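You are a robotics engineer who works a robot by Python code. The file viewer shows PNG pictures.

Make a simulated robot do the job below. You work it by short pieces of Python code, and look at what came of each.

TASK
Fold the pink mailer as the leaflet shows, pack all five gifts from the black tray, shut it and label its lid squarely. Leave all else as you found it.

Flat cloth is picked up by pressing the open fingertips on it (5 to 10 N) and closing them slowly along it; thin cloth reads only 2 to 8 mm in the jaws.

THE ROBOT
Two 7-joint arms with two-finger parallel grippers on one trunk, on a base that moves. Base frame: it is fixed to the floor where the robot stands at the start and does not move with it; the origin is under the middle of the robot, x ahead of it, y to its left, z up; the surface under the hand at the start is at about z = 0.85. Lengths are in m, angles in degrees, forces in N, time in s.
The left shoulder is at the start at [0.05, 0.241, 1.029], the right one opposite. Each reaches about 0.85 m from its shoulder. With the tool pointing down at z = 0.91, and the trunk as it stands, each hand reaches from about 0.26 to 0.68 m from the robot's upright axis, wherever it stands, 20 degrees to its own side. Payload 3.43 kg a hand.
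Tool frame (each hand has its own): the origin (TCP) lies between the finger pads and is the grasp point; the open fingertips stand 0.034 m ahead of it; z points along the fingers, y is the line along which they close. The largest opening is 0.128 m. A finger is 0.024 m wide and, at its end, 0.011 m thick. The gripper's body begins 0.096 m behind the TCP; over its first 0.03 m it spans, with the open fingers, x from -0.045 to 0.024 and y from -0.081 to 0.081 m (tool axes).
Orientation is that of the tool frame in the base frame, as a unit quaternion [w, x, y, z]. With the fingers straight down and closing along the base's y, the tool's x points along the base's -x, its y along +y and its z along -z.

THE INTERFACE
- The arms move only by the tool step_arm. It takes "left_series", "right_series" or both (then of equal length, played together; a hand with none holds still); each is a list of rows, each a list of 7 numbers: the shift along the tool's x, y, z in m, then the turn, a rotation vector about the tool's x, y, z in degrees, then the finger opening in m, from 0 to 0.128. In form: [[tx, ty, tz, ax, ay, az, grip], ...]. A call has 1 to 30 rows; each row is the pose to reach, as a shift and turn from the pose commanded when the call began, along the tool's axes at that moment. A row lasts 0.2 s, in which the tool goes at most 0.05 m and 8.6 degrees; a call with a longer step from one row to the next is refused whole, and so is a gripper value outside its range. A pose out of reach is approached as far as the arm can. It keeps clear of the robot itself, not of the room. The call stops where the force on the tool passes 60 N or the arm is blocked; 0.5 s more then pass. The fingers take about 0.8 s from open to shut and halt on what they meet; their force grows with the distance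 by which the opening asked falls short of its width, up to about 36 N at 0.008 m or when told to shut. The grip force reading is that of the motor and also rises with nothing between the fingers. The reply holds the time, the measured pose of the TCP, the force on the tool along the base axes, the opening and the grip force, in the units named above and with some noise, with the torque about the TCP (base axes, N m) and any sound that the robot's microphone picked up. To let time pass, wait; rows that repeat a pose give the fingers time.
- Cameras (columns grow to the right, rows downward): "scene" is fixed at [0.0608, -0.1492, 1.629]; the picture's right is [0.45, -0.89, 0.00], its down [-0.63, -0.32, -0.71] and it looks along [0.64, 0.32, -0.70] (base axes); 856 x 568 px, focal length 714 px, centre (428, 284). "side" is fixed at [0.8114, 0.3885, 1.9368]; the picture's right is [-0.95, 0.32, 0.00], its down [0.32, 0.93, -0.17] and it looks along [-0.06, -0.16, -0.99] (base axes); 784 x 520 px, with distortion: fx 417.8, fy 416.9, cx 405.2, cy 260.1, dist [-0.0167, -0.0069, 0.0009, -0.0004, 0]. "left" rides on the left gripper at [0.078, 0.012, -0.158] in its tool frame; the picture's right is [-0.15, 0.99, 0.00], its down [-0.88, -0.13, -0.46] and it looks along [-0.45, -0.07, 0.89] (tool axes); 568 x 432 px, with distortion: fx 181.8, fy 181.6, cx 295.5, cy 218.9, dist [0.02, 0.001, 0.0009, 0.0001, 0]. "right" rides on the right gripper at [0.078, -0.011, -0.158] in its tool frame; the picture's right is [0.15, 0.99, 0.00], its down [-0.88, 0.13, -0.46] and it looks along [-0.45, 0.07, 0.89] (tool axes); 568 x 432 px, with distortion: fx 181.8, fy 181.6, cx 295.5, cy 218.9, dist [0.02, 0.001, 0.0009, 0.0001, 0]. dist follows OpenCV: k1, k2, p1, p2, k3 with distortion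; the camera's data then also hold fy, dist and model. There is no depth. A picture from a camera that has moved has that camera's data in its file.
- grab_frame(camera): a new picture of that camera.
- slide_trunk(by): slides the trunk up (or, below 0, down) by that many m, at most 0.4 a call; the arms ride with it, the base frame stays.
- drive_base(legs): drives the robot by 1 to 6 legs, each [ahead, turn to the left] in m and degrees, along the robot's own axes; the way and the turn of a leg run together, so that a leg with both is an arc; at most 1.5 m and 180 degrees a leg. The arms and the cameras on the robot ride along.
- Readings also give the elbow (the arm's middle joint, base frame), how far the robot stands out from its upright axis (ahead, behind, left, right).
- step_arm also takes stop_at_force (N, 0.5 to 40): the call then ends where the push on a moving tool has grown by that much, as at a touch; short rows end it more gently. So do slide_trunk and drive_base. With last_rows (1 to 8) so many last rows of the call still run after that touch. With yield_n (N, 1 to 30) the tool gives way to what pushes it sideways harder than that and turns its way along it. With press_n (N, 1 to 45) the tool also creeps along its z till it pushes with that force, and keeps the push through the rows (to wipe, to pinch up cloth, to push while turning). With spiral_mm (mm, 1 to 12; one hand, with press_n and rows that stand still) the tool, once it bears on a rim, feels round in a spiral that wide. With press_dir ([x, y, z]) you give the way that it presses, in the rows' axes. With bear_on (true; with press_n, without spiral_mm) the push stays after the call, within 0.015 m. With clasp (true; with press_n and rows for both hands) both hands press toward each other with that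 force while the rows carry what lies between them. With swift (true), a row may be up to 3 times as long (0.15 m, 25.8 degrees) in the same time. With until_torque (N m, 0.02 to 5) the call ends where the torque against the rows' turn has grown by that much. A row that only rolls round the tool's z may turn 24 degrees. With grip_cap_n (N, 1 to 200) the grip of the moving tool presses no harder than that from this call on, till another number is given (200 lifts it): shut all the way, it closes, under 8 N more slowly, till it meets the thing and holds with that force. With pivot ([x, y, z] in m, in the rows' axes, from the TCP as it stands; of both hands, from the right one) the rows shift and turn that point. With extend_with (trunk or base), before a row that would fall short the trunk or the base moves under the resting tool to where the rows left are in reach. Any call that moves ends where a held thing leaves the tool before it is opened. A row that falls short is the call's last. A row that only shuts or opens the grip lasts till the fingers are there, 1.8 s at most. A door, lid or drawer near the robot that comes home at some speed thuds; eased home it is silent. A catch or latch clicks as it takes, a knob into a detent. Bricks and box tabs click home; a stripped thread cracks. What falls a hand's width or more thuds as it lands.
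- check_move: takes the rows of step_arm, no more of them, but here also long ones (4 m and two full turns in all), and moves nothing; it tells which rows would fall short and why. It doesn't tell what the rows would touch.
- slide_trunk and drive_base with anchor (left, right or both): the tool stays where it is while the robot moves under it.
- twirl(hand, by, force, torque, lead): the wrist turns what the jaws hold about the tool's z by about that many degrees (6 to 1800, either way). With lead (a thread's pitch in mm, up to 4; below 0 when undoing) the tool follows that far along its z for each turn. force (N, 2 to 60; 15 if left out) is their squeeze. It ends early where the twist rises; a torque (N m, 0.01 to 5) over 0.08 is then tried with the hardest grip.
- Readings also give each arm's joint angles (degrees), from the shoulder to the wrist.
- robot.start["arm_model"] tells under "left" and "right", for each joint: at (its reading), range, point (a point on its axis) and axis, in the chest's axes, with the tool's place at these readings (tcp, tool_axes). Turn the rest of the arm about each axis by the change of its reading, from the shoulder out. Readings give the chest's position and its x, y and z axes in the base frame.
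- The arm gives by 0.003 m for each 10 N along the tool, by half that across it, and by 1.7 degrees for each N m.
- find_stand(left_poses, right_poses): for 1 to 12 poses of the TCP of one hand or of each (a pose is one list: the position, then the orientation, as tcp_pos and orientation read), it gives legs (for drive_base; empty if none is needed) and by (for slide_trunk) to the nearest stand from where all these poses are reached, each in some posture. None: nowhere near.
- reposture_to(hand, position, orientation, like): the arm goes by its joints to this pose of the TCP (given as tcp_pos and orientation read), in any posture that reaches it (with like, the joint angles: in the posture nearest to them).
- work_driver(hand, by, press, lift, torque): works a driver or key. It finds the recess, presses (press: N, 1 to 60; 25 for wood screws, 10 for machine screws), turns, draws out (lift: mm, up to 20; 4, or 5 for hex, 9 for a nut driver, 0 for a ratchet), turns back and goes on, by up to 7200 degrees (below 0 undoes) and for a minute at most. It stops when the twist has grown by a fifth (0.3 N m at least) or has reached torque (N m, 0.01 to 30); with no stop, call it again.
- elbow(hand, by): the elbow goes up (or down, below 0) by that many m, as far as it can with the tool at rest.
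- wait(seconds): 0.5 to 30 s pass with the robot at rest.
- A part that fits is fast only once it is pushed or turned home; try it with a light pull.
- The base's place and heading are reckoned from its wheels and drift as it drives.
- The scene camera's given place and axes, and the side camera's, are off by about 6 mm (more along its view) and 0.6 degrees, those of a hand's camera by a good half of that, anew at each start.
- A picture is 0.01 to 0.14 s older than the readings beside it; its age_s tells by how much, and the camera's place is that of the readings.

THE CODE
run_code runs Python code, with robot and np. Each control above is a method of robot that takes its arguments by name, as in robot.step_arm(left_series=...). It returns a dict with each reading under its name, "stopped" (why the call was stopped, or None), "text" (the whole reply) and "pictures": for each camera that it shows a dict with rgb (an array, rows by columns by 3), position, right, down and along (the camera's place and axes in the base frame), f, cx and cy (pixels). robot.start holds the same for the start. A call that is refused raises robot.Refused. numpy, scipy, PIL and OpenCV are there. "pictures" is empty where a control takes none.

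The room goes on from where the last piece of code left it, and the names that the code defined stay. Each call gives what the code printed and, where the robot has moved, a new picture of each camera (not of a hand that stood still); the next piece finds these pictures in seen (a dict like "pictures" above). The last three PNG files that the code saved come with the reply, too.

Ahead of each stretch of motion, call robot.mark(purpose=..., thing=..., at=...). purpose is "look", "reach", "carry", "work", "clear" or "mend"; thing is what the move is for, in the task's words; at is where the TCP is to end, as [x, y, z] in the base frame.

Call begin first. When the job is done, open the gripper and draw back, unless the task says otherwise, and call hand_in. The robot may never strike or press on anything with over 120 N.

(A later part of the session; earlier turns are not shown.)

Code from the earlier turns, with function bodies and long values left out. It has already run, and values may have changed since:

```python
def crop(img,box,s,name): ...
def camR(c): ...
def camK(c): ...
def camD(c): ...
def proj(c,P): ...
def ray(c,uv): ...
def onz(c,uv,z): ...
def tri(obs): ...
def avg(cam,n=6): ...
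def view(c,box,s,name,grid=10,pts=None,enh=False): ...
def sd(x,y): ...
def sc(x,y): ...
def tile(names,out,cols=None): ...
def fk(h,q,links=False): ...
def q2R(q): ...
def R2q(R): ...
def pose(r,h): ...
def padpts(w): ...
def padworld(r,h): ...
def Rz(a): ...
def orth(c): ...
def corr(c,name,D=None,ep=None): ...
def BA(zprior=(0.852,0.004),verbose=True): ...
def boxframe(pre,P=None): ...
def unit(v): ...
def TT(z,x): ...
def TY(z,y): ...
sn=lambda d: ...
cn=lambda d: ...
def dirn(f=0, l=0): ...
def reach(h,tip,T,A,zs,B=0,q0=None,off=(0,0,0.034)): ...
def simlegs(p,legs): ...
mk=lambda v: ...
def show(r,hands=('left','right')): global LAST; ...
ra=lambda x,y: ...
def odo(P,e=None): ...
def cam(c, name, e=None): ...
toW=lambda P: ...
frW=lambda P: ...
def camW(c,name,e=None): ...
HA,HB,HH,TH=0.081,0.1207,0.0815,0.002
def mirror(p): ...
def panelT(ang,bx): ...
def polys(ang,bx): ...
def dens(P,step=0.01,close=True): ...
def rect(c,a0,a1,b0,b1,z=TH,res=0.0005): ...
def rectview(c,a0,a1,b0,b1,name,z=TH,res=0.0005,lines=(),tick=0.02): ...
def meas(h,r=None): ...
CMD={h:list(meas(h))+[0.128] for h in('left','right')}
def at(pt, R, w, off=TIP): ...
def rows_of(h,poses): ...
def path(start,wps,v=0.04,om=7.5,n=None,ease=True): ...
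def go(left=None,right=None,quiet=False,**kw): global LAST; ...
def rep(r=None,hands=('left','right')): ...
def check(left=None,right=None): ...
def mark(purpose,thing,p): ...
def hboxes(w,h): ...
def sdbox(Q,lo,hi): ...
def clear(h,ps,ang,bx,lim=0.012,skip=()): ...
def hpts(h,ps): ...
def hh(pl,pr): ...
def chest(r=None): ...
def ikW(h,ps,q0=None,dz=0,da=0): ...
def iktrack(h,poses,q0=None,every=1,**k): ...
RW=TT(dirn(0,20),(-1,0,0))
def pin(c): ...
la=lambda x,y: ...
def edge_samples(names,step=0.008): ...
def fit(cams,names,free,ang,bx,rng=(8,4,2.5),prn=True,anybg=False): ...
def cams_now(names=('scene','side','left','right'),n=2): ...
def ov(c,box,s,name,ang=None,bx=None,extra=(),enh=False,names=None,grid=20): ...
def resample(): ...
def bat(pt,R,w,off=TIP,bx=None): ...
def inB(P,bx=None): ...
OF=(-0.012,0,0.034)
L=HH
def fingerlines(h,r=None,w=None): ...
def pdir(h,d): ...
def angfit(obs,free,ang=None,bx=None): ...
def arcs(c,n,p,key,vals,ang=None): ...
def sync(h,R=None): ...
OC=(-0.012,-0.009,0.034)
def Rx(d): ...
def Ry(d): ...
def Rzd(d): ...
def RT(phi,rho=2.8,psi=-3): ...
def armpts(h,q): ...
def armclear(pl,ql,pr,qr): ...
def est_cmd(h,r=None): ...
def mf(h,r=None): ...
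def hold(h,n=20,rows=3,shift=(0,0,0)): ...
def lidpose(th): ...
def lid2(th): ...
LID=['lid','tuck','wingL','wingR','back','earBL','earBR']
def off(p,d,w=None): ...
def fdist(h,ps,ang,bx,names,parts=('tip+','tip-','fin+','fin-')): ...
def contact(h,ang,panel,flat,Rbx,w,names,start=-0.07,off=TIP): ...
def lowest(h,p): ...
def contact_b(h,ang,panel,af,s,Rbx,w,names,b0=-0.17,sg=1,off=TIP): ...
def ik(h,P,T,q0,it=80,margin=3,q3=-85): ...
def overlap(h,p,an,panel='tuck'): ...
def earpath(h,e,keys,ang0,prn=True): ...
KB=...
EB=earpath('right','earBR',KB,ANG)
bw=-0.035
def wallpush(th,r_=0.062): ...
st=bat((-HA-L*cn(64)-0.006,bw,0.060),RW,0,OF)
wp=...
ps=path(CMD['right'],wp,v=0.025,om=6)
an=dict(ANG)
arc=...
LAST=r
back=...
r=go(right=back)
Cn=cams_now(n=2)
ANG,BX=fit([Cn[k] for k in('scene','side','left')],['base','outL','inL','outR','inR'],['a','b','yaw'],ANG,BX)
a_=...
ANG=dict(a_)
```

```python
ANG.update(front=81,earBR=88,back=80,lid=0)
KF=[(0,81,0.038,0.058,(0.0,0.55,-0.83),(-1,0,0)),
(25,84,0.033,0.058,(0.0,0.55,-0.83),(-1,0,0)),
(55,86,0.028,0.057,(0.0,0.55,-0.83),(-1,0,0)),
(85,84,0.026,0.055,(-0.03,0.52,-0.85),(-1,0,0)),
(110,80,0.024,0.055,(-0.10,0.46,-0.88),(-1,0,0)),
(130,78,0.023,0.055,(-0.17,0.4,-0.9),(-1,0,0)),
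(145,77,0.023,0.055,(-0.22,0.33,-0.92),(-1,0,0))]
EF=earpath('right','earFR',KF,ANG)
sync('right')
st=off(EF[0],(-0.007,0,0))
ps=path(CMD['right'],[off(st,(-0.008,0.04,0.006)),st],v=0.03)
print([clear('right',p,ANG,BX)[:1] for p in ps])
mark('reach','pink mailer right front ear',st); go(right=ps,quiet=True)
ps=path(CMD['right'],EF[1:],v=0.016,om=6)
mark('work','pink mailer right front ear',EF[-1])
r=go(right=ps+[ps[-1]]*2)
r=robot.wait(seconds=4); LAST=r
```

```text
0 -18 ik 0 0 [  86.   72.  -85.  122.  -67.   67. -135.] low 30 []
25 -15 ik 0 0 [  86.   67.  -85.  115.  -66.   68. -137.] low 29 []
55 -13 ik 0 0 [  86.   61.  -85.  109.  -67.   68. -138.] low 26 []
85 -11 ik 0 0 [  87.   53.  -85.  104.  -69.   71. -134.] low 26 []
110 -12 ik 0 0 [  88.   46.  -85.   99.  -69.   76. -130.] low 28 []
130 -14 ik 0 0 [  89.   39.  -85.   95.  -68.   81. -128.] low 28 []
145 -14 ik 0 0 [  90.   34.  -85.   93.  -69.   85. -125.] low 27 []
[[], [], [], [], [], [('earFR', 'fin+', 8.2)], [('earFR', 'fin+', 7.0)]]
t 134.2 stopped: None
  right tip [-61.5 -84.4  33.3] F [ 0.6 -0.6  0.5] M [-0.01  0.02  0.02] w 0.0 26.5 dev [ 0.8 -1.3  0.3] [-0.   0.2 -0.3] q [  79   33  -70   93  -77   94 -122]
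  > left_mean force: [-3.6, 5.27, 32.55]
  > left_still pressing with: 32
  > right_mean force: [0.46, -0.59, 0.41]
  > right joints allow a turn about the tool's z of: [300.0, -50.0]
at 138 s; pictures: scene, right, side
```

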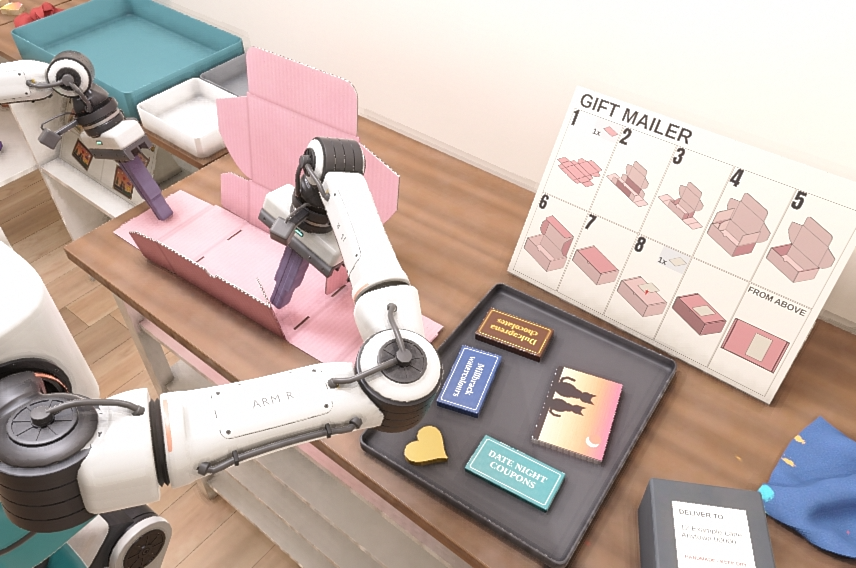

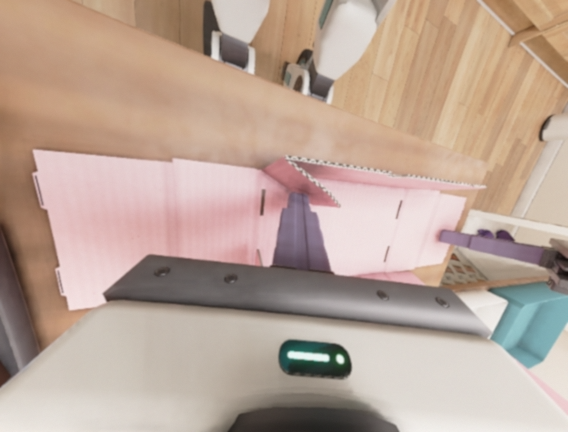

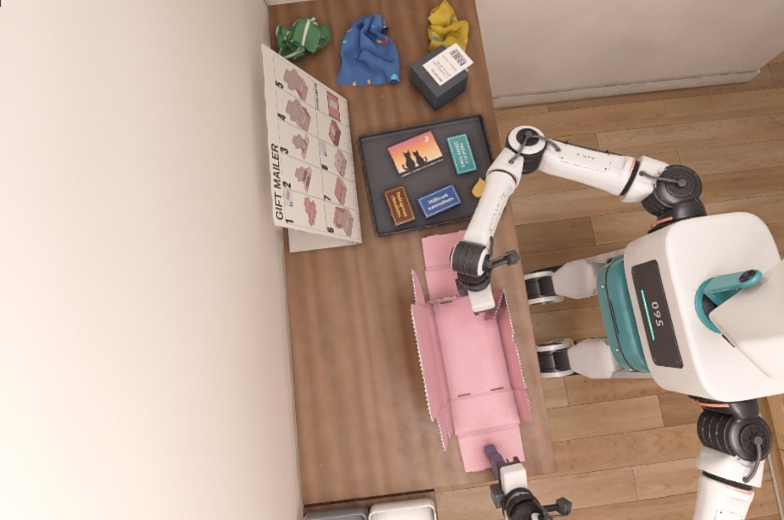

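```python
Cn=cams_now(n=2)
ANG,BX=fit([Cn[k] for k in('scene','side','left','right')],['base','outL','inL','outR','inR'],['a','b','yaw'],ANG,BX)
print('white tray',tri([(Cn['scene'],(197,146)),(Cn['side'],(436,502))]),tri([(Cn['scene'],(256,107)),(Cn['side'],(371,507))]))
print('next table',tri([(Cn['scene'],(202,166)),(Cn['side'],(436,490))]))
RHR=TT(dirn(0,22),(-1,0,0)); hr=bat((0.0,-0.04,0.009),RHR,0)
sync('right')
ps=path(CMD['right'],[EF[5],bat((-0.008,-0.078,0.028),TT((-0.1,0.38,-0.92),(-1,0,0)),0),hr],v=0.016)
mark('reach','pink mailer base',hr); go(right=ps,quiet=True); sync('right'); hold('right',25,6); rep(None,['right'])
ANG['earFR']=85
KBL=[(p,t,h_,r_,(z[0],z[1]*0.9,z[2]),(-1,0,x[2]+0.15*(p<100))) for p,t,h_,r_,z,x in KB[:-1]]+[(145,74,0.023,0.056,(0.28,0.3,-0.9),(-1,0,0))]
EBL=earpath('left','earBL',KBL,ANG)
hrm=(*meas('right'),0); print([hh(p,hrm) for p in EBL]); print(hpts('left',EBL[0]).max(0))
```

```text
fit {'a': -16.14, 'b': 2.04, 'yaw': 3.02} n [32, 42, 19, 48] med res 0.36
white tray (array([0.12191135, 0.34383702, 0.03474226]), [np.float64(0.002130470034750296), np.float64(0.002130470034750239)]) (array([0.26716482, 0.33157933, 0.05498922]), [np.float64(0.0013874280774040734), np.float64(0.0013874280774039789)])
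next table (array([ 0.11630347,  0.33231324, -0.00281887]), [np.float64(0.00024385651758003672), np.float64(0.00024385651758004645)])
t 141.8 stopped: None
  right tip [-13.3 -37.9   2.8] F [-3.8 -5.4 24.5] M [-0.1   0.14  0.05] w 0.0 25.9 dev [0. 0. 0.] [ 0.2 -0.3  0.2] q [  76   29  -72   93  -90   82 -120]
  > left_mean force: [-1.55, 4.49, 30.71]
  > left_still pressing with: 32
  > right_mean force: [-3.52, -2.72, 15.8]
  > right_still pressing with: 25
  > right joints allow a turn about the tool's z of: [290.0, -50.0]
0 -19 ik 0 0 [  83.   49.  -84.   69.  -54.   72. -151.] low 24 []
25 -13 ik 0 0 [  83.   55.  -84.   80.  -56.   69. -146.] low 26 []
55 -12 ik 0 0 [  84.   58.  -85.   91.  -62.   67. -140.] low 25 []
85 -12 ik 0 0 [  86.   56.  -85.   98.  -69.   66. -132.] low 28 []
110 -11 ik 0 0 [  88.   52.  -85.  102.  -80.   67. -126.] low 31 []
130 -14 ik 0 0 [  89.   47.  -85.  105.  -90.   69. -117.] low 31 []
145 -13 ik 0 0 [  89.   43.  -85.  106.  -97.   71. -111.] low 28 []
[219, 208, 186, 153, 113, 79, 55]
[0.11884725 0.44180326 0.29662225]
at 142 s; pictures: scene, right, side
```

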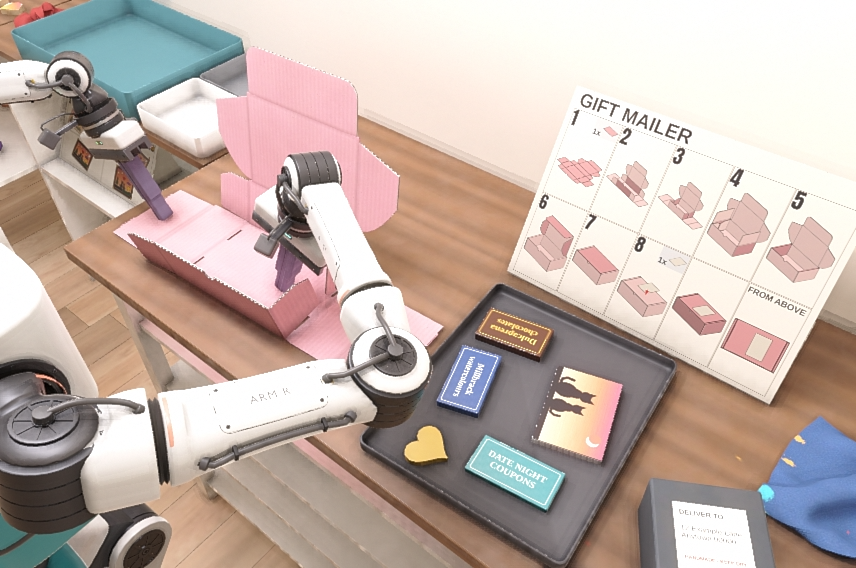

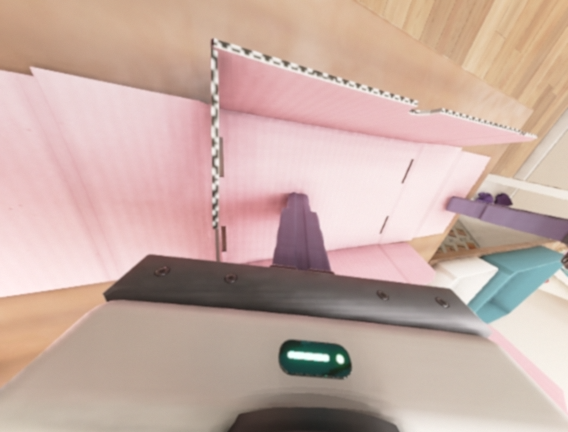

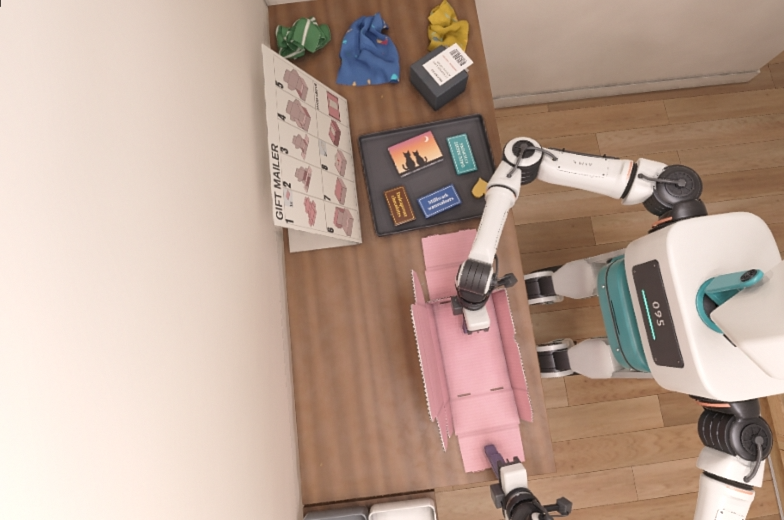

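```python
def liftoff(h,dz=0.02,d=(0,0,0),R=None,w=None):
    F=mf(h); P,Rm=meas(h); CMD[h][0]=P-F*0.0006
    tg=(P+np.array(d,float)+[0,0,dz],CMD[h][1] if R is None else R,CMD[h][2] if w is None else w)
    return path(CMD[h],[(P+[0,0,0.004],CMD[h][1],CMD[h][2]),tg],v=0.022,ease=False)
Cn=cams_now(('scene','side'),n=2)
a_,_=fit([Cn[k] for k in('scene','side')],['lid','tuck','wingL','wingR','earBL'],['back','lid'],ANG,BX,rng=(10,6,4,2.5),anybg=True); ANG=dict(a_)
st=off(EBL[0],(0.008,0,0))
ps=liftoff('left',0.025,(0.012,0,0)); ps+=path(ps[-1],[off(st,(-0.03,0.062,0.004)),off(st,(0.002,0.04,0.002)),st],v=0.03)
print([clear('left',p,ANG,BX)[:1] for p in ps[2:]])
mark('reach','pink mailer left back ear',st); go(left=ps); sync('left')
ps=path(CMD['left'],EBL[1:],v=0.016,om=6)
mark('work','pink mailer left back ear',EBL[-1])
r=go(left=ps+[ps[-1]]*2)
r=robot.wait(seconds=4); LAST=r
```

```text
fit {'back': 78.29, 'lid': 1.61} n [95, 77] med res 0.76
[[], [], [], [], [], [], [], [], [('earBL', 'tip-', 9.2)], [('earBL', 'fin-', 7.0)]]
t 145.2 stopped: None
  left tip [ 86.8 189.3  33.8] F [0.3 0.2 1. ] M [ 0.01 -0.02 -0.01] w 0.0 27.9 dev [-1.8  2.4  1.1] [ 0.2  0.1 -0.2] q [  83   48  -84   66  -54   73 -152]
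  > right_still pressing with: 25
  > left joints allow a turn about the tool's z of: [20.0, -350.0]
t 148.3 stopped: None
  left tip [26.4 84.  34.8] F [-1.   0.8  0.8] M [-0.02  0.01  0.01] w 0.0 27.8 dev [ 0.3 -0.8 -0.1] [-0.1 -0.1 -0. ] q [ 100   43  -98  106  -92   64 -110]
  > left_mean force: [0.16, 0.44, 0.6]
  > right_mean force: [-5.49, -4.16, 24.68]
  > right_still pressing with: 25
  > left joints allow a turn about the tool's z of: [60.0, -280.0]
at 152 s; pictures: scene, left, side
```

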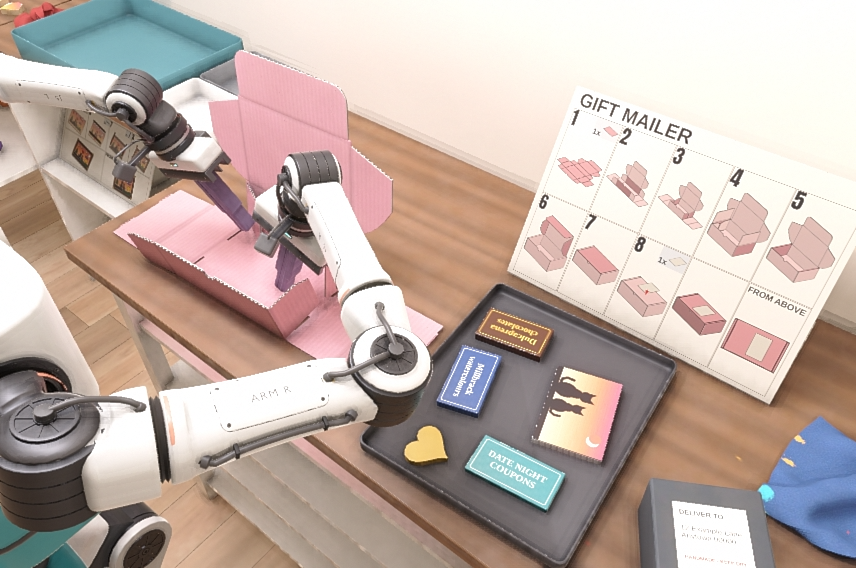

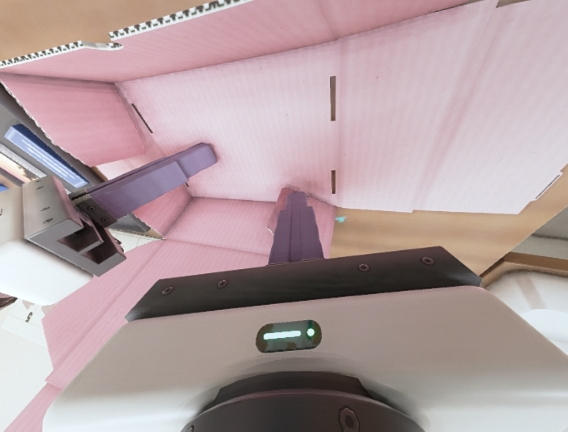

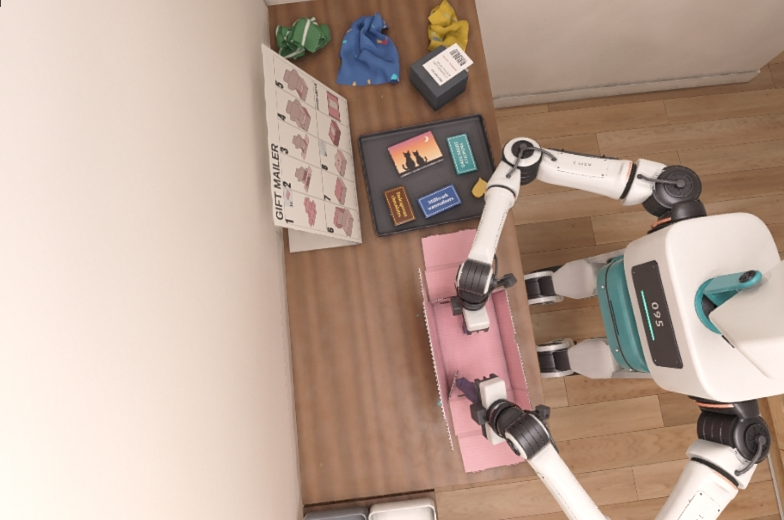

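```python
ANG.update(back=82,earBL=88,earFR=89,front=80)
EFL=earpath('left','earFL',KF,ANG)
print([hh(p,hrm) for p in EFL])
st=off(EFL[0],(-0.007,0,0)); Rm_=TT((0.02,-0.52,-0.85),(-1,0,0))
sync('left')
ps=path(CMD['left'],[EBL[5],bat((0.012,0.112,0.036),TT((0.14,-0.42,-0.9),(-1,0,0)),0),bat((-0.012,0.16,0.04),Rm_,0),bat((-0.055,0.222,0.04),Rm_,0),bat((-0.10,0.222,0.04),Rm_,0),st],v=0.025)
print([clear('left',p,ANG,BX)[:1] for p in ps[3:]])
mark('reach','pink mailer left front ear',st); go(left=ps,quiet=True)
ps=path(CMD['left'],EFL[1:],v=0.016,om=6)
mark('work','pink mailer left front ear',EFL[-1])
r=go(left=ps+[ps[-1]]*2)
r=robot.wait(seconds=3.5); LAST=r
```

```text
0 -18 ik 0 0 [  86.   77.  -85.  123.  -66.   68. -137.] low 30 []
25 -15 ik 0 0 [  86.   73.  -85.  116.  -65.   69. -140.] low 29 []
55 -12 ik 0 0 [  86.   66.  -85.  110.  -66.   69. -139.] low 26 []
85 -11 ik 0 0 [  87.   59.  -85.  106.  -68.   71. -135.] low 26 []
110 -12 ik 0 0 [  88.   51.  -85.  102.  -68.   76. -131.] low 28 []
130 -14 ik 0 0 [  89.   45.  -85.   98.  -68.   81. -128.] low 28 []
145 -13 ik 0 0 [  90.   40.  -85.   96.  -68.   85. -125.] low 27 []
[203, 198, 179, 147, 114, 86, 60]
[[('earBL', 'tip-', 1.2)], [], [], [], [], [], [], [('earFL', 'tip-', 6.6)], [('earFL', 'tip-', 6.2)], [('earFL', 'fin-', 5.8)]]
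t 159.2 stopped: None
  left tip [-63.8  84.   34.4] F [0.  0.4 0. ] M [-0.01  0.02  0.01] w 0.0 28.1 dev [1.3 2.4 1.2] [-0. -0. -0.] q [  97   40  -96   95  -63   80 -128]
  > left_mean force: [0.84, 1.14, 0.53]
  > right_mean force: [-4.69, -3.77, 24.27]
  > right_still pressing with: 25
  > left joints allow a turn about the tool's z of: [50.0, -320.0]
at 163 s; pictures: scene, left, side
```

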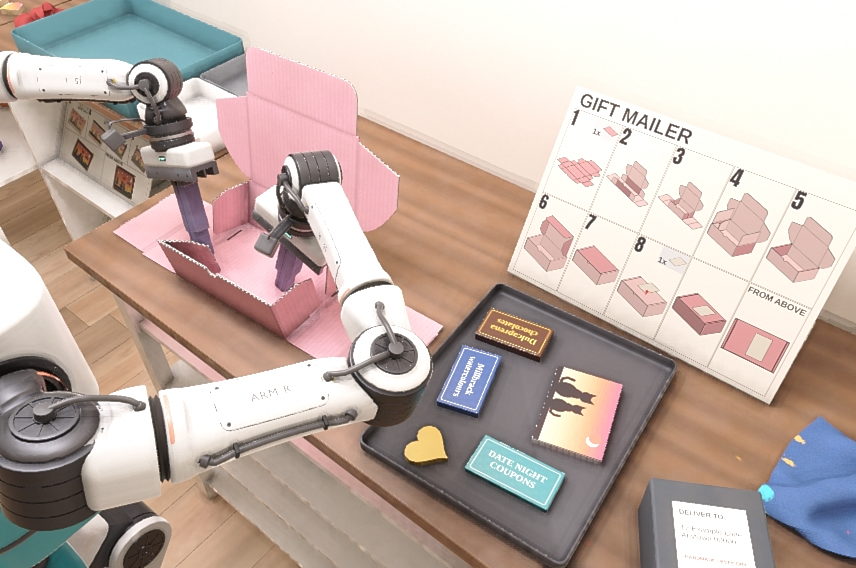

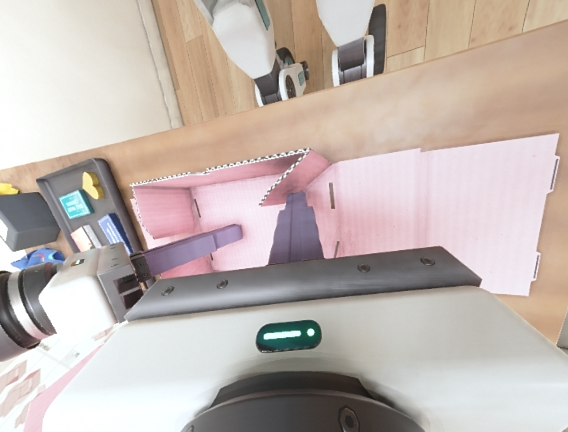

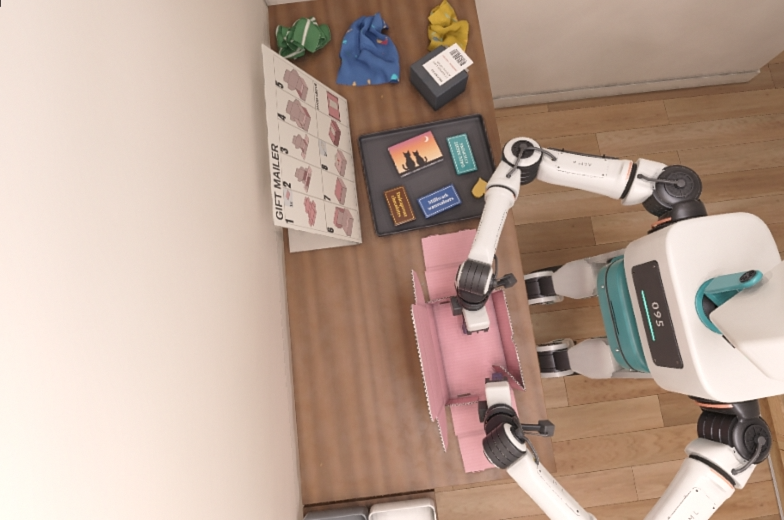

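```python
ANG.update(earFL=88)
def RS(s,lean): return Rx(-s*lean)@TT(dirn(0,0),(-1,0,0))   # hand leaning outward on side s (+1 left)
def PO(s,w=0.128): return (0,s*w/2,0.034)    # outer finger's pad edge
def PI(s,w): return (0,-s*w/2,0.034)         # inner finger's pad edge
sync('left')
pk=bat((0.0,0.301,0.010),RS(1,3.2),0.128,PO(1))
ps=path(CMD['left'],[EFL[5],EFL[4],bat((-0.022,0.138,0.036),TT((0,-0.5,-0.86),(-1,0,0)),0),bat((-0.01,0.19,0.04),RS(1,20),0.0),bat((0,0.232,0.03),RS(1,9),0.08),pk],v=0.022)
print([clear('left',p,ANG,BX)[:1] for p in ps[6:]])
mark('reach','pink mailer left flap',pk); r=go(left=ps+[pk])
Cn=cams_now(n=3)
for k in ('scene','side','left','right'): fit([Cn[k]],['base','outL','inL','outR','inR'],['a','b','yaw'],ANG,BX)
ANG,BX=fit([Cn[k] for k in('scene','side','left','right')],['base','outL','inL','outR','inR'],['a','b','yaw'],ANG,BX)
P,R=meas('left'); print('pad',inB(P+R@PO(1))*1e3)
ov(Cn['left'],(60,60,440,290),3.2,'a.png',extra=fingerlines('left'))
```

```text
[[], [], [], [('inL', 'tip+', 10.8)], [('inL', 'tip+', 9.8)]]
t 165.3 stopped: None
  left tip [-29.4 237.1  10.5] F [ 0.2 -0.4 -0.6] M [ 0.   -0.02 -0.02] w 0.128 0.0 dev [-0.7 -1.9 -3. ] [ 0.2  0.  -0.1] q [ 100   52  -99  101  -82   86 -131]
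  > right_still pressing with: 25
  > left joints allow a turn about the tool's z of: [40.0, -300.0]
fit {'a': -15.83, 'b': 2.11, 'yaw': 3.19} n [33] med res 0.18
fit {'a': -16.25, 'b': 1.62, 'yaw': 3.11} n [42] med res 0.15
fit {'a': -19.58, 'b': 2.24, 'yaw': 2.23} n [31] med res 0.45
fit {'a': -14.56, 'b': 4.54, 'yaw': 3.4} n [15] med res 0.15
fit {'a': -15.54, 'b': 2.39, 'yaw': 3.17} n [33, 42, 29, 14] med res 0.33
pad [ -0.62618158 298.98945443   7.21005704]
at 165 s; pictures: scene, left, side, a.png
```

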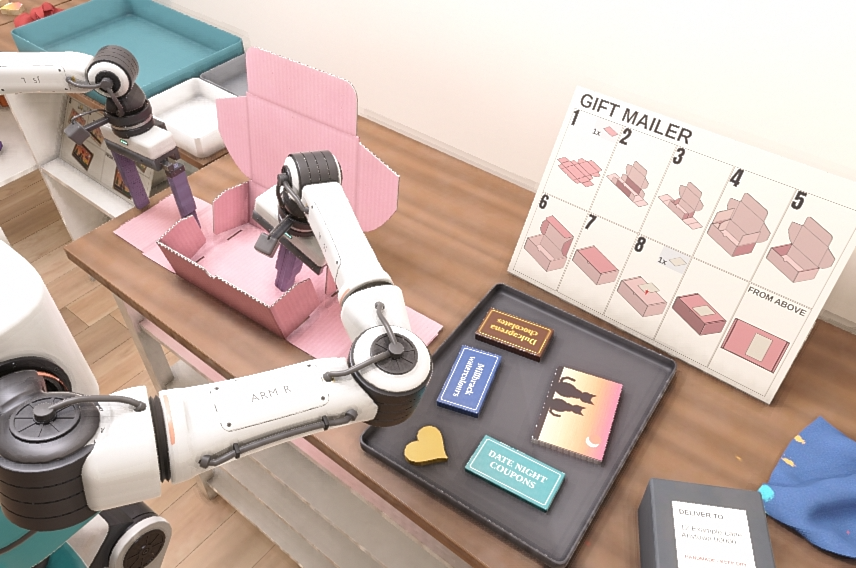

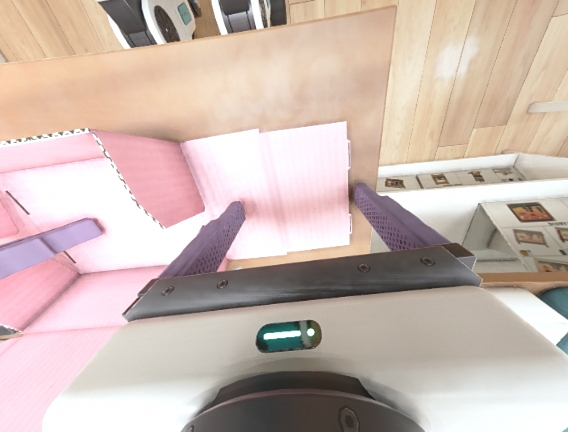

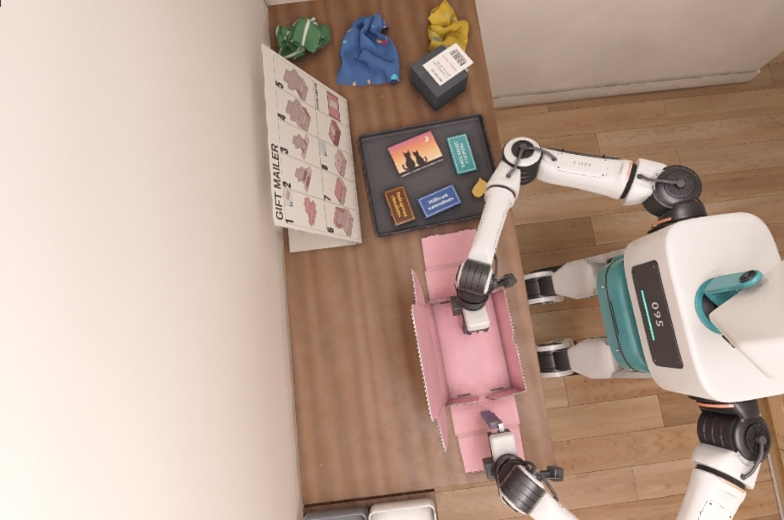

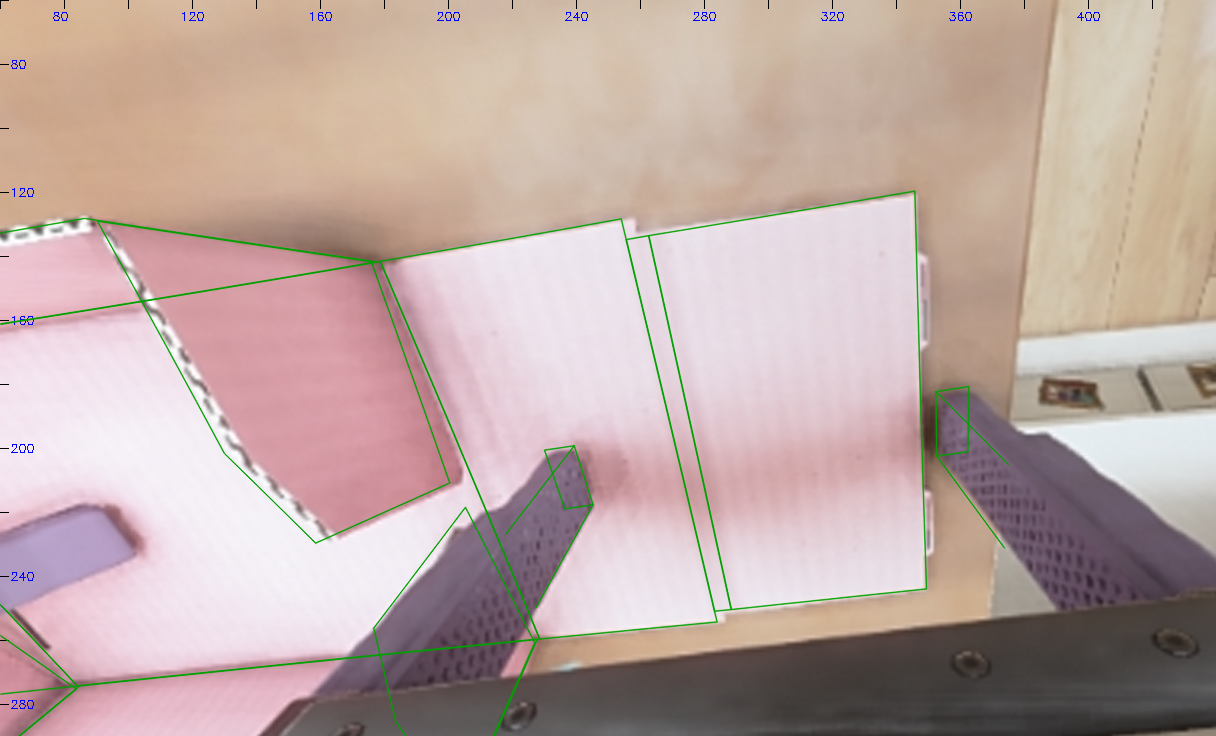

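```python
ANG['earFL']=85
def edge_engage(h,s,gap,thing):
    sync(h); P,R,w=CMD[h]; Rb=Rzd(BX[2])
    mark('reach',thing,(P+[0,0,-0.008],R,w))
    go(**{h:path(CMD[h],[(P+[0,0,-0.014],R,w)],v=0.002,ease=False)},stop_at_force=2.5,quiet=True)
    Pm,Rm=meas(h); print('touch',LAST['stopped'] is not None,inB(Pm+Rm@PO(s))*1e3)
    P=CMD[h][0].copy(); tot=gap+0.004
    ps=[(P+Rb@np.array([0,-s*tot*f,-z]),R,w) for f,z in((0.1,.001),(0.35,.0016),(0.6,.0016),(0.85,.0016),(1,.0016),(1,.0016),(1,.0016))]
    go(**{h:ps}); Pm,Rm=meas(h); print('F box',mf(h)@Rb,'pad',inB(Pm+Rm@PO(s))*1e3,'inner',inB(Pm+Rm@PI(s,0.128))*1e3)
edge_engage('left',1,0.004,'pink mailer left flap')
```

```text
touch True [ -2.40686837 298.72648185   0.31005704]
t 168.6 stopped: None
  left tip [-28.4 231.7   2.4] F [0.1 5.  2.3] M [0.31 0.01 0.02] w 0.128 0.4 dev [ 2.2 -0.3 -1. ] [ 0.9 -0.1 -0.1] q [  99   51 -100  101  -83   85 -129]
  > left_mean force: [1.09, 5.15, 2.54]
  > right_mean force: [-4.18, -4.06, 24.28]
  > right_still pressing with: 25
  > left joints allow a turn about the tool's z of: [40.0, -300.0]
F box [0.32591101 5.25398725 2.54      ] pad [ 3.49625189e-02  2.93660036e+02 -1.25034149e-01] inner [ -0.42646255 165.76268801   4.9794323 ]
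at 169 s; pictures: scene, left, side
```

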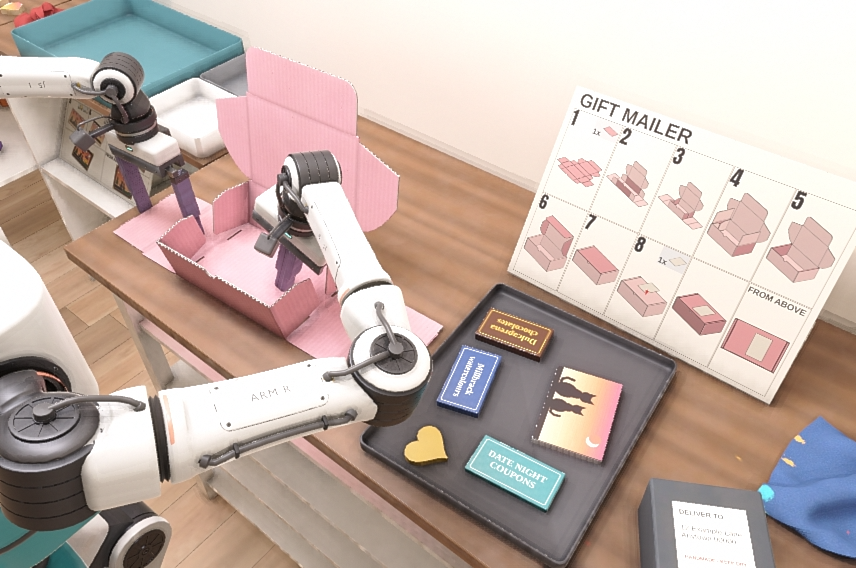

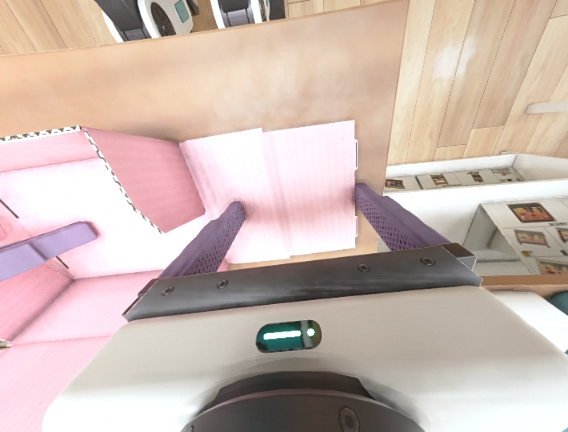

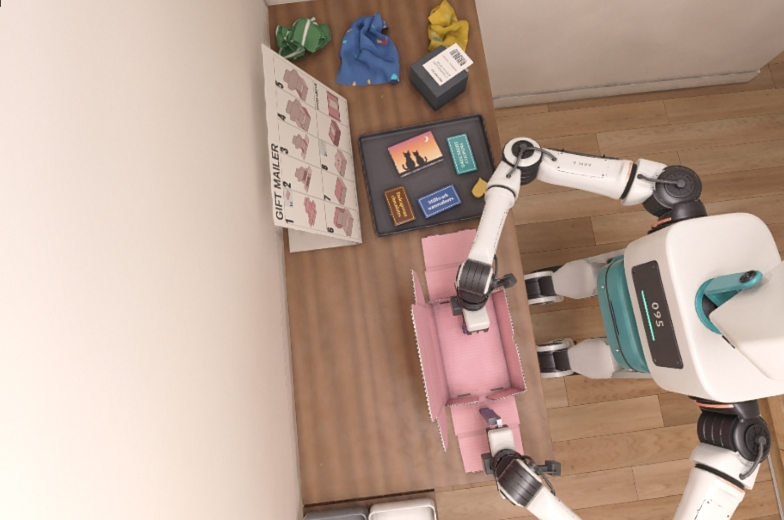

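```python
def inner_arc(h,s):
    P,R,w=CMD[h]; c0=inB(P+R@PO(s)); pre=0.0045
    e=lambda d:np.array([0,s*cn(d),sn(d)])
    E=lambda be:np.array([0,s*0.204,0.0012])+0.0075*e(be/2)+(0.0835-pre)*e(be)+0.0008*e(be-90)
    sh=np.array([c0[0],c0[1]-s*0.001,0.0004])-E(0)
    lean=lambda be:np.interp(be,[0,10,50,110,130],[3.2,4.5,16,30,33])
    return lambda be:bat(E(be)+sh,RS(s,lean(be)),0.128,PO(s))
fa=inner_arc('left',1)
def side_ang(s,al,be,base=None):
    n='L' if s>0 else 'R'; a=dict(ANG if base is None else base); a.update({'out'+n:al,'top'+n:be/2,'in'+n:be/2}); return a
print([(b,clear('left',fa(b),side_ang(1,0,b),BX,skip=('inL',))[:1],hh(fa(b),hrm)) for b in(20,45,60,75,90,110)])
mark('work','pink mailer left inner wall',fa(110))
r=go(left=[fa(b) for b in(0,1.5,4,8,13,19,25,32,39,45,45,45)]); Rb=Rzd(BX[2]); F=mf('left')@Rb; print('F box',F)
c=camW(avg('left',1),'left'); ov(c,(120,40,480,290),2.4,'t1.jpg',ang=side_ang(1,0,45),names=['outL','inL','topL'])
if np.linalg.norm(F)>2.5:
    r=go(left=[fa(b) for b in(48,54,61,68,75,82,89,96,103,108,110,110,110)]); F=mf('left')@Rb; print('F box',F)
c=camW(avg('left',1),'left'); ov(c,(120,40,480,290),2.4,'t2.jpg',ang=side_ang(1,0,110),names=['outL','inL','topL']); tile(['t1.jpg','t2.jpg'],'a.png')
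```

```text
[(20, [], 165), (45, [], 148), (60, [], 133), (75, [], 116), (90, [], 97), (110, [], 73)]
t 171.1 stopped: None
  left tip [-26.7 207.4  76.1] F [-0.7  0.3 -0.4] M [-0.02  0.01 -0.04] w 0.128 0.2 dev [2.5 1.  0.6] [-0.2 -0.2 -0. ] q [ 102   55  -92   99  -72   86 -134]
  > left_mean force: [0.2, 0.31, -0.06]
  > right_mean force: [-4.97, -3.03, 24.22]
  > right_still pressing with: 25
  > left joints allow a turn about the tool's z of: [40.0, -320.0]
F box [ 0.15256437  0.33589301 -0.06      ]
at 171 s; pictures: scene, left, side, a.png
```

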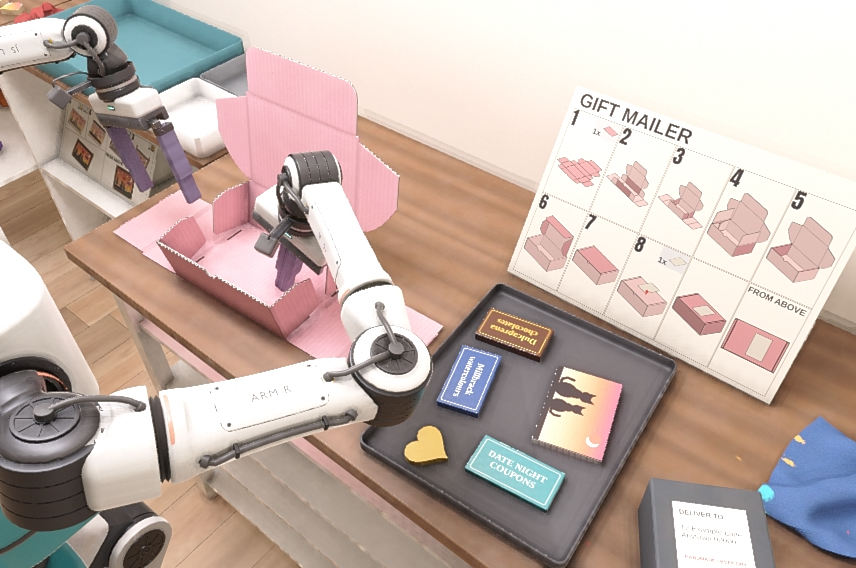

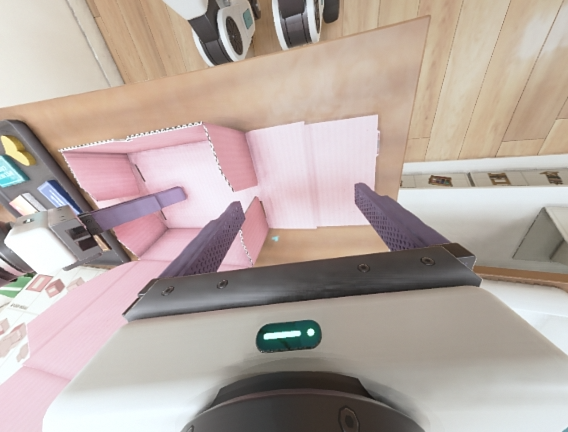

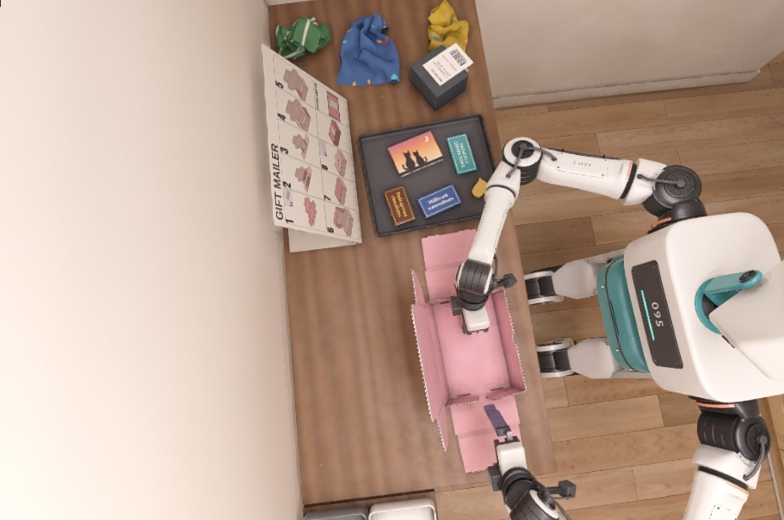

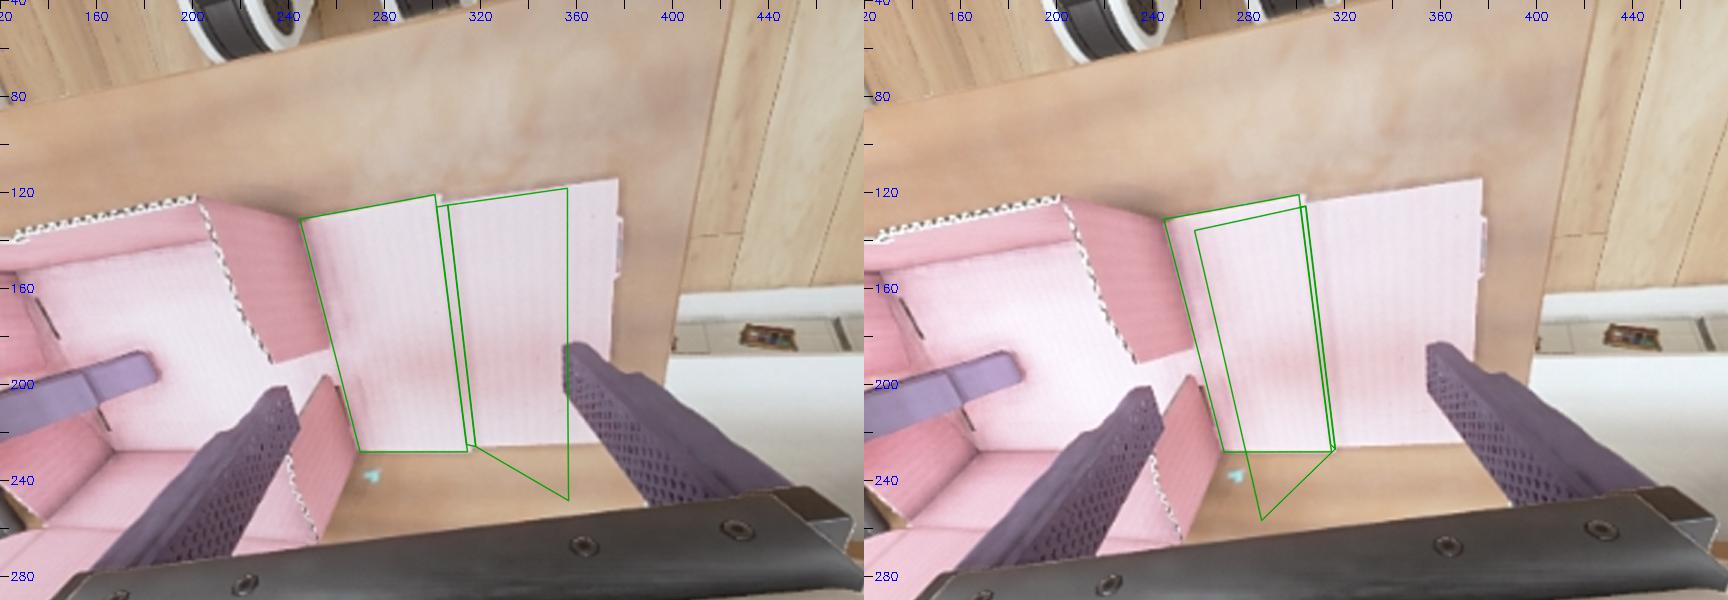

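```python
Cn=cams_now(n=3)
for k in ('scene','side','left'): a_,_=fit([Cn[k]],['outL','inL'],['outL','inL'],ANG,BX,rng=(6,4,2.5))
a_,b_=fit([Cn[k] for k in('scene','side','left','right')],['base','outL','inL','outR','inR'],['a','b','yaw','outL','inL'],ANG,BX)
ov(Cn['scene'],(100,170,230,270),7,'t1.jpg',names=['outL','inL','topL']); ov(Cn['left'],(230,100,400,240),5,'t2.jpg',names=['outL','inL','topL']); tile(['t1.jpg','t2.jpg'],'a.png')
```

```text
fit {'outL': -0.58, 'inL': 0.93} n [22] med res 0.23
fit {'outL': 4.9, 'inL': -10.25} n [18] med res 0.22
fit {'outL': 2.05, 'inL': -4.32} n [28] med res 0.17
fit {'a': -15.71, 'b': 1.78, 'yaw': 3.21, 'outL': 1.1, 'inL': -1.96} n [32, 37, 35, 14] med res 0.3
at 171 s; pictures: a.png
```

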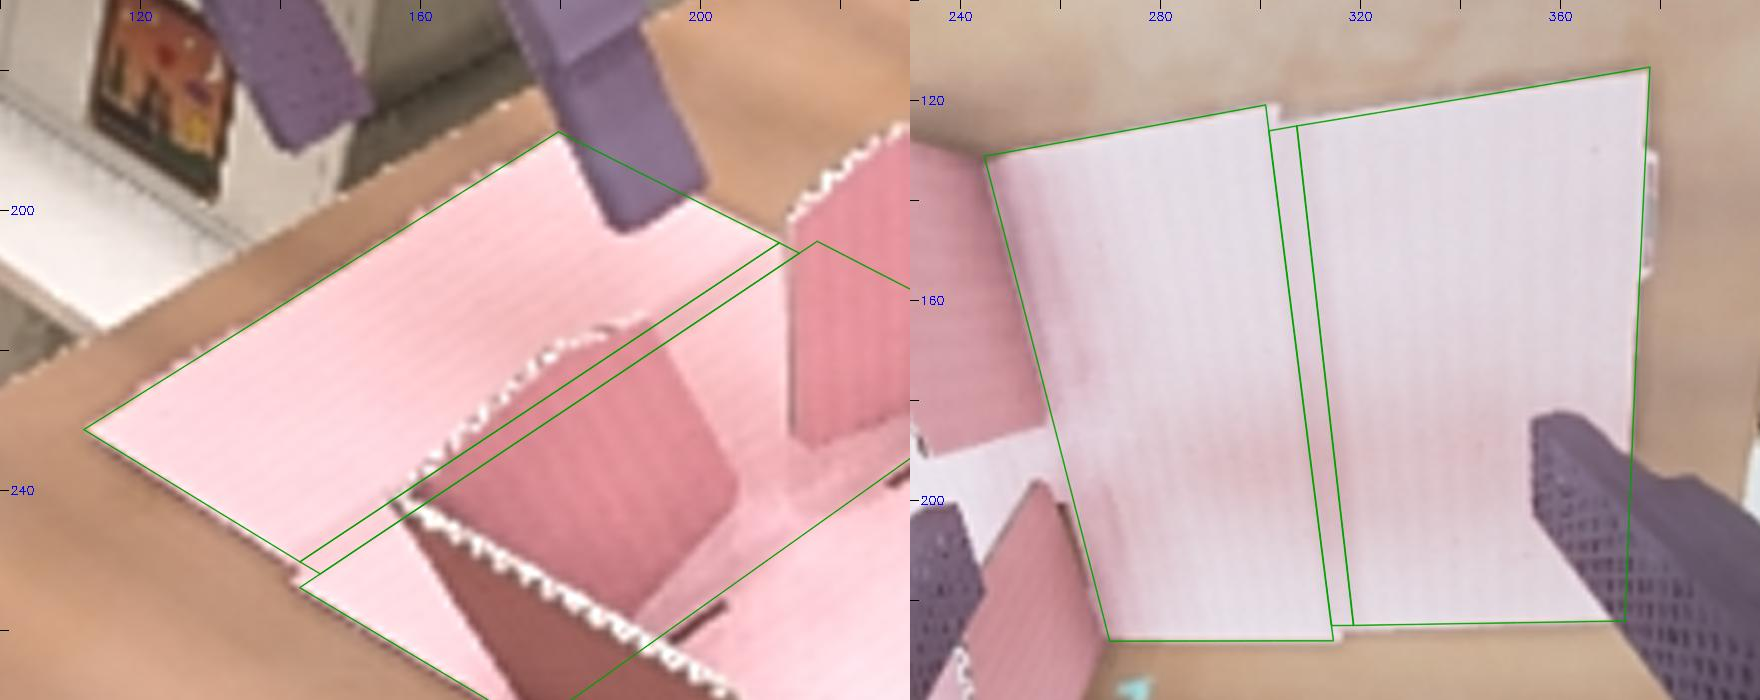

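```python
BX=b_
def RS2(s,lean,tilt): return Rx(-s*lean)@TT(dirn(tilt,0),(-1,0,0))
def PC(s,w=0.128): return (0.012,s*w/2,0.034)
sync('left')
pk=bat((0.0,0.3005,0.008),RS2(1,3.4,45),0.128,PC(1))
ps=path(CMD['left'],[bat((0.0,0.298,0.035),RS2(1,8,25),0.128,PC(1)),pk],v=0.02)
iktrack('left',[ps[-1]]); print(clear('left',pk,ANG,BX))
mark('mend','pink mailer left flap',pk); r=go(left=ps+[pk],quiet=True)
def edge_engage(h,s,thing,pre=0.004):
    sync(h); P,R,w=CMD[h]; Rb=Rzd(BX[2])
    go(**{h:path(CMD[h],[(P+[0,0,-0.015],R,w)],v=0.002,ease=False)},stop_at_force=2.5,quiet=True)
    Pm,Rm=meas(h); c=inB(Pm+Rm@PC(s)); print('touch',LAST['stopped'] is not None,c*1e3)
    P=CMD[h][0].copy(); tot=abs(c[1])-0.2945+pre
    ps=[(P+Rb@np.array([0,-s*tot*f,-z]),R,w) for f,z in((0.1,.001),(0.35,.0016),(0.6,.0016),(0.85,.0016),(1,.0016),(1,.0016),(1,.0016))]
    go(**{h:ps}); Pm,Rm=meas(h); print('F box',mf(h)@Rb,'pad',inB(Pm+Rm@PC(s))*1e3,'inner',inB(Pm+Rm@PC(-s))*1e3)
edge_engage('left',1,'pink mailer left flap')
c=camW(avg('left',2),'left'); view(c,(220,140,400,230),7,'a.png')
```

```text
l0 err 0mm 0d [  74   72  -85  141 -144   72 -100] elbow [-0.34  0.51  0.23]
[('inL', 'tip+', 8.0)]
touch True [-2.99653171e-02  2.99528420e+02 -2.59178349e-01]
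t 176.6 stopped: None
  left tip [-22.  231.9  11.3] F [-1.2  7.3  2.5] M [0.34 0.03 0.15] w 0.128 0.2 dev [-1.5 -0.9 -0.6] [ 0.8 -0.1  0.7] q [  90   69 -104  141 -146   72  -92]
  > left_mean force: [-0.07, 6.1, 2.68]
  > right_mean force: [-3.99, -3.76, 24.18]
  > right_still pressing with: 25
  > left joints allow a turn about the tool's z of: [100.0, -320.0]
F box [-0.95615895  6.02500291  2.68      ] pad [-2.57924481e+00  2.93514958e+02 -1.93470299e-01] inner [ -1.06221214 165.6602132    5.71099971]
at 177 s; pictures: scene, left, side, a.png
```

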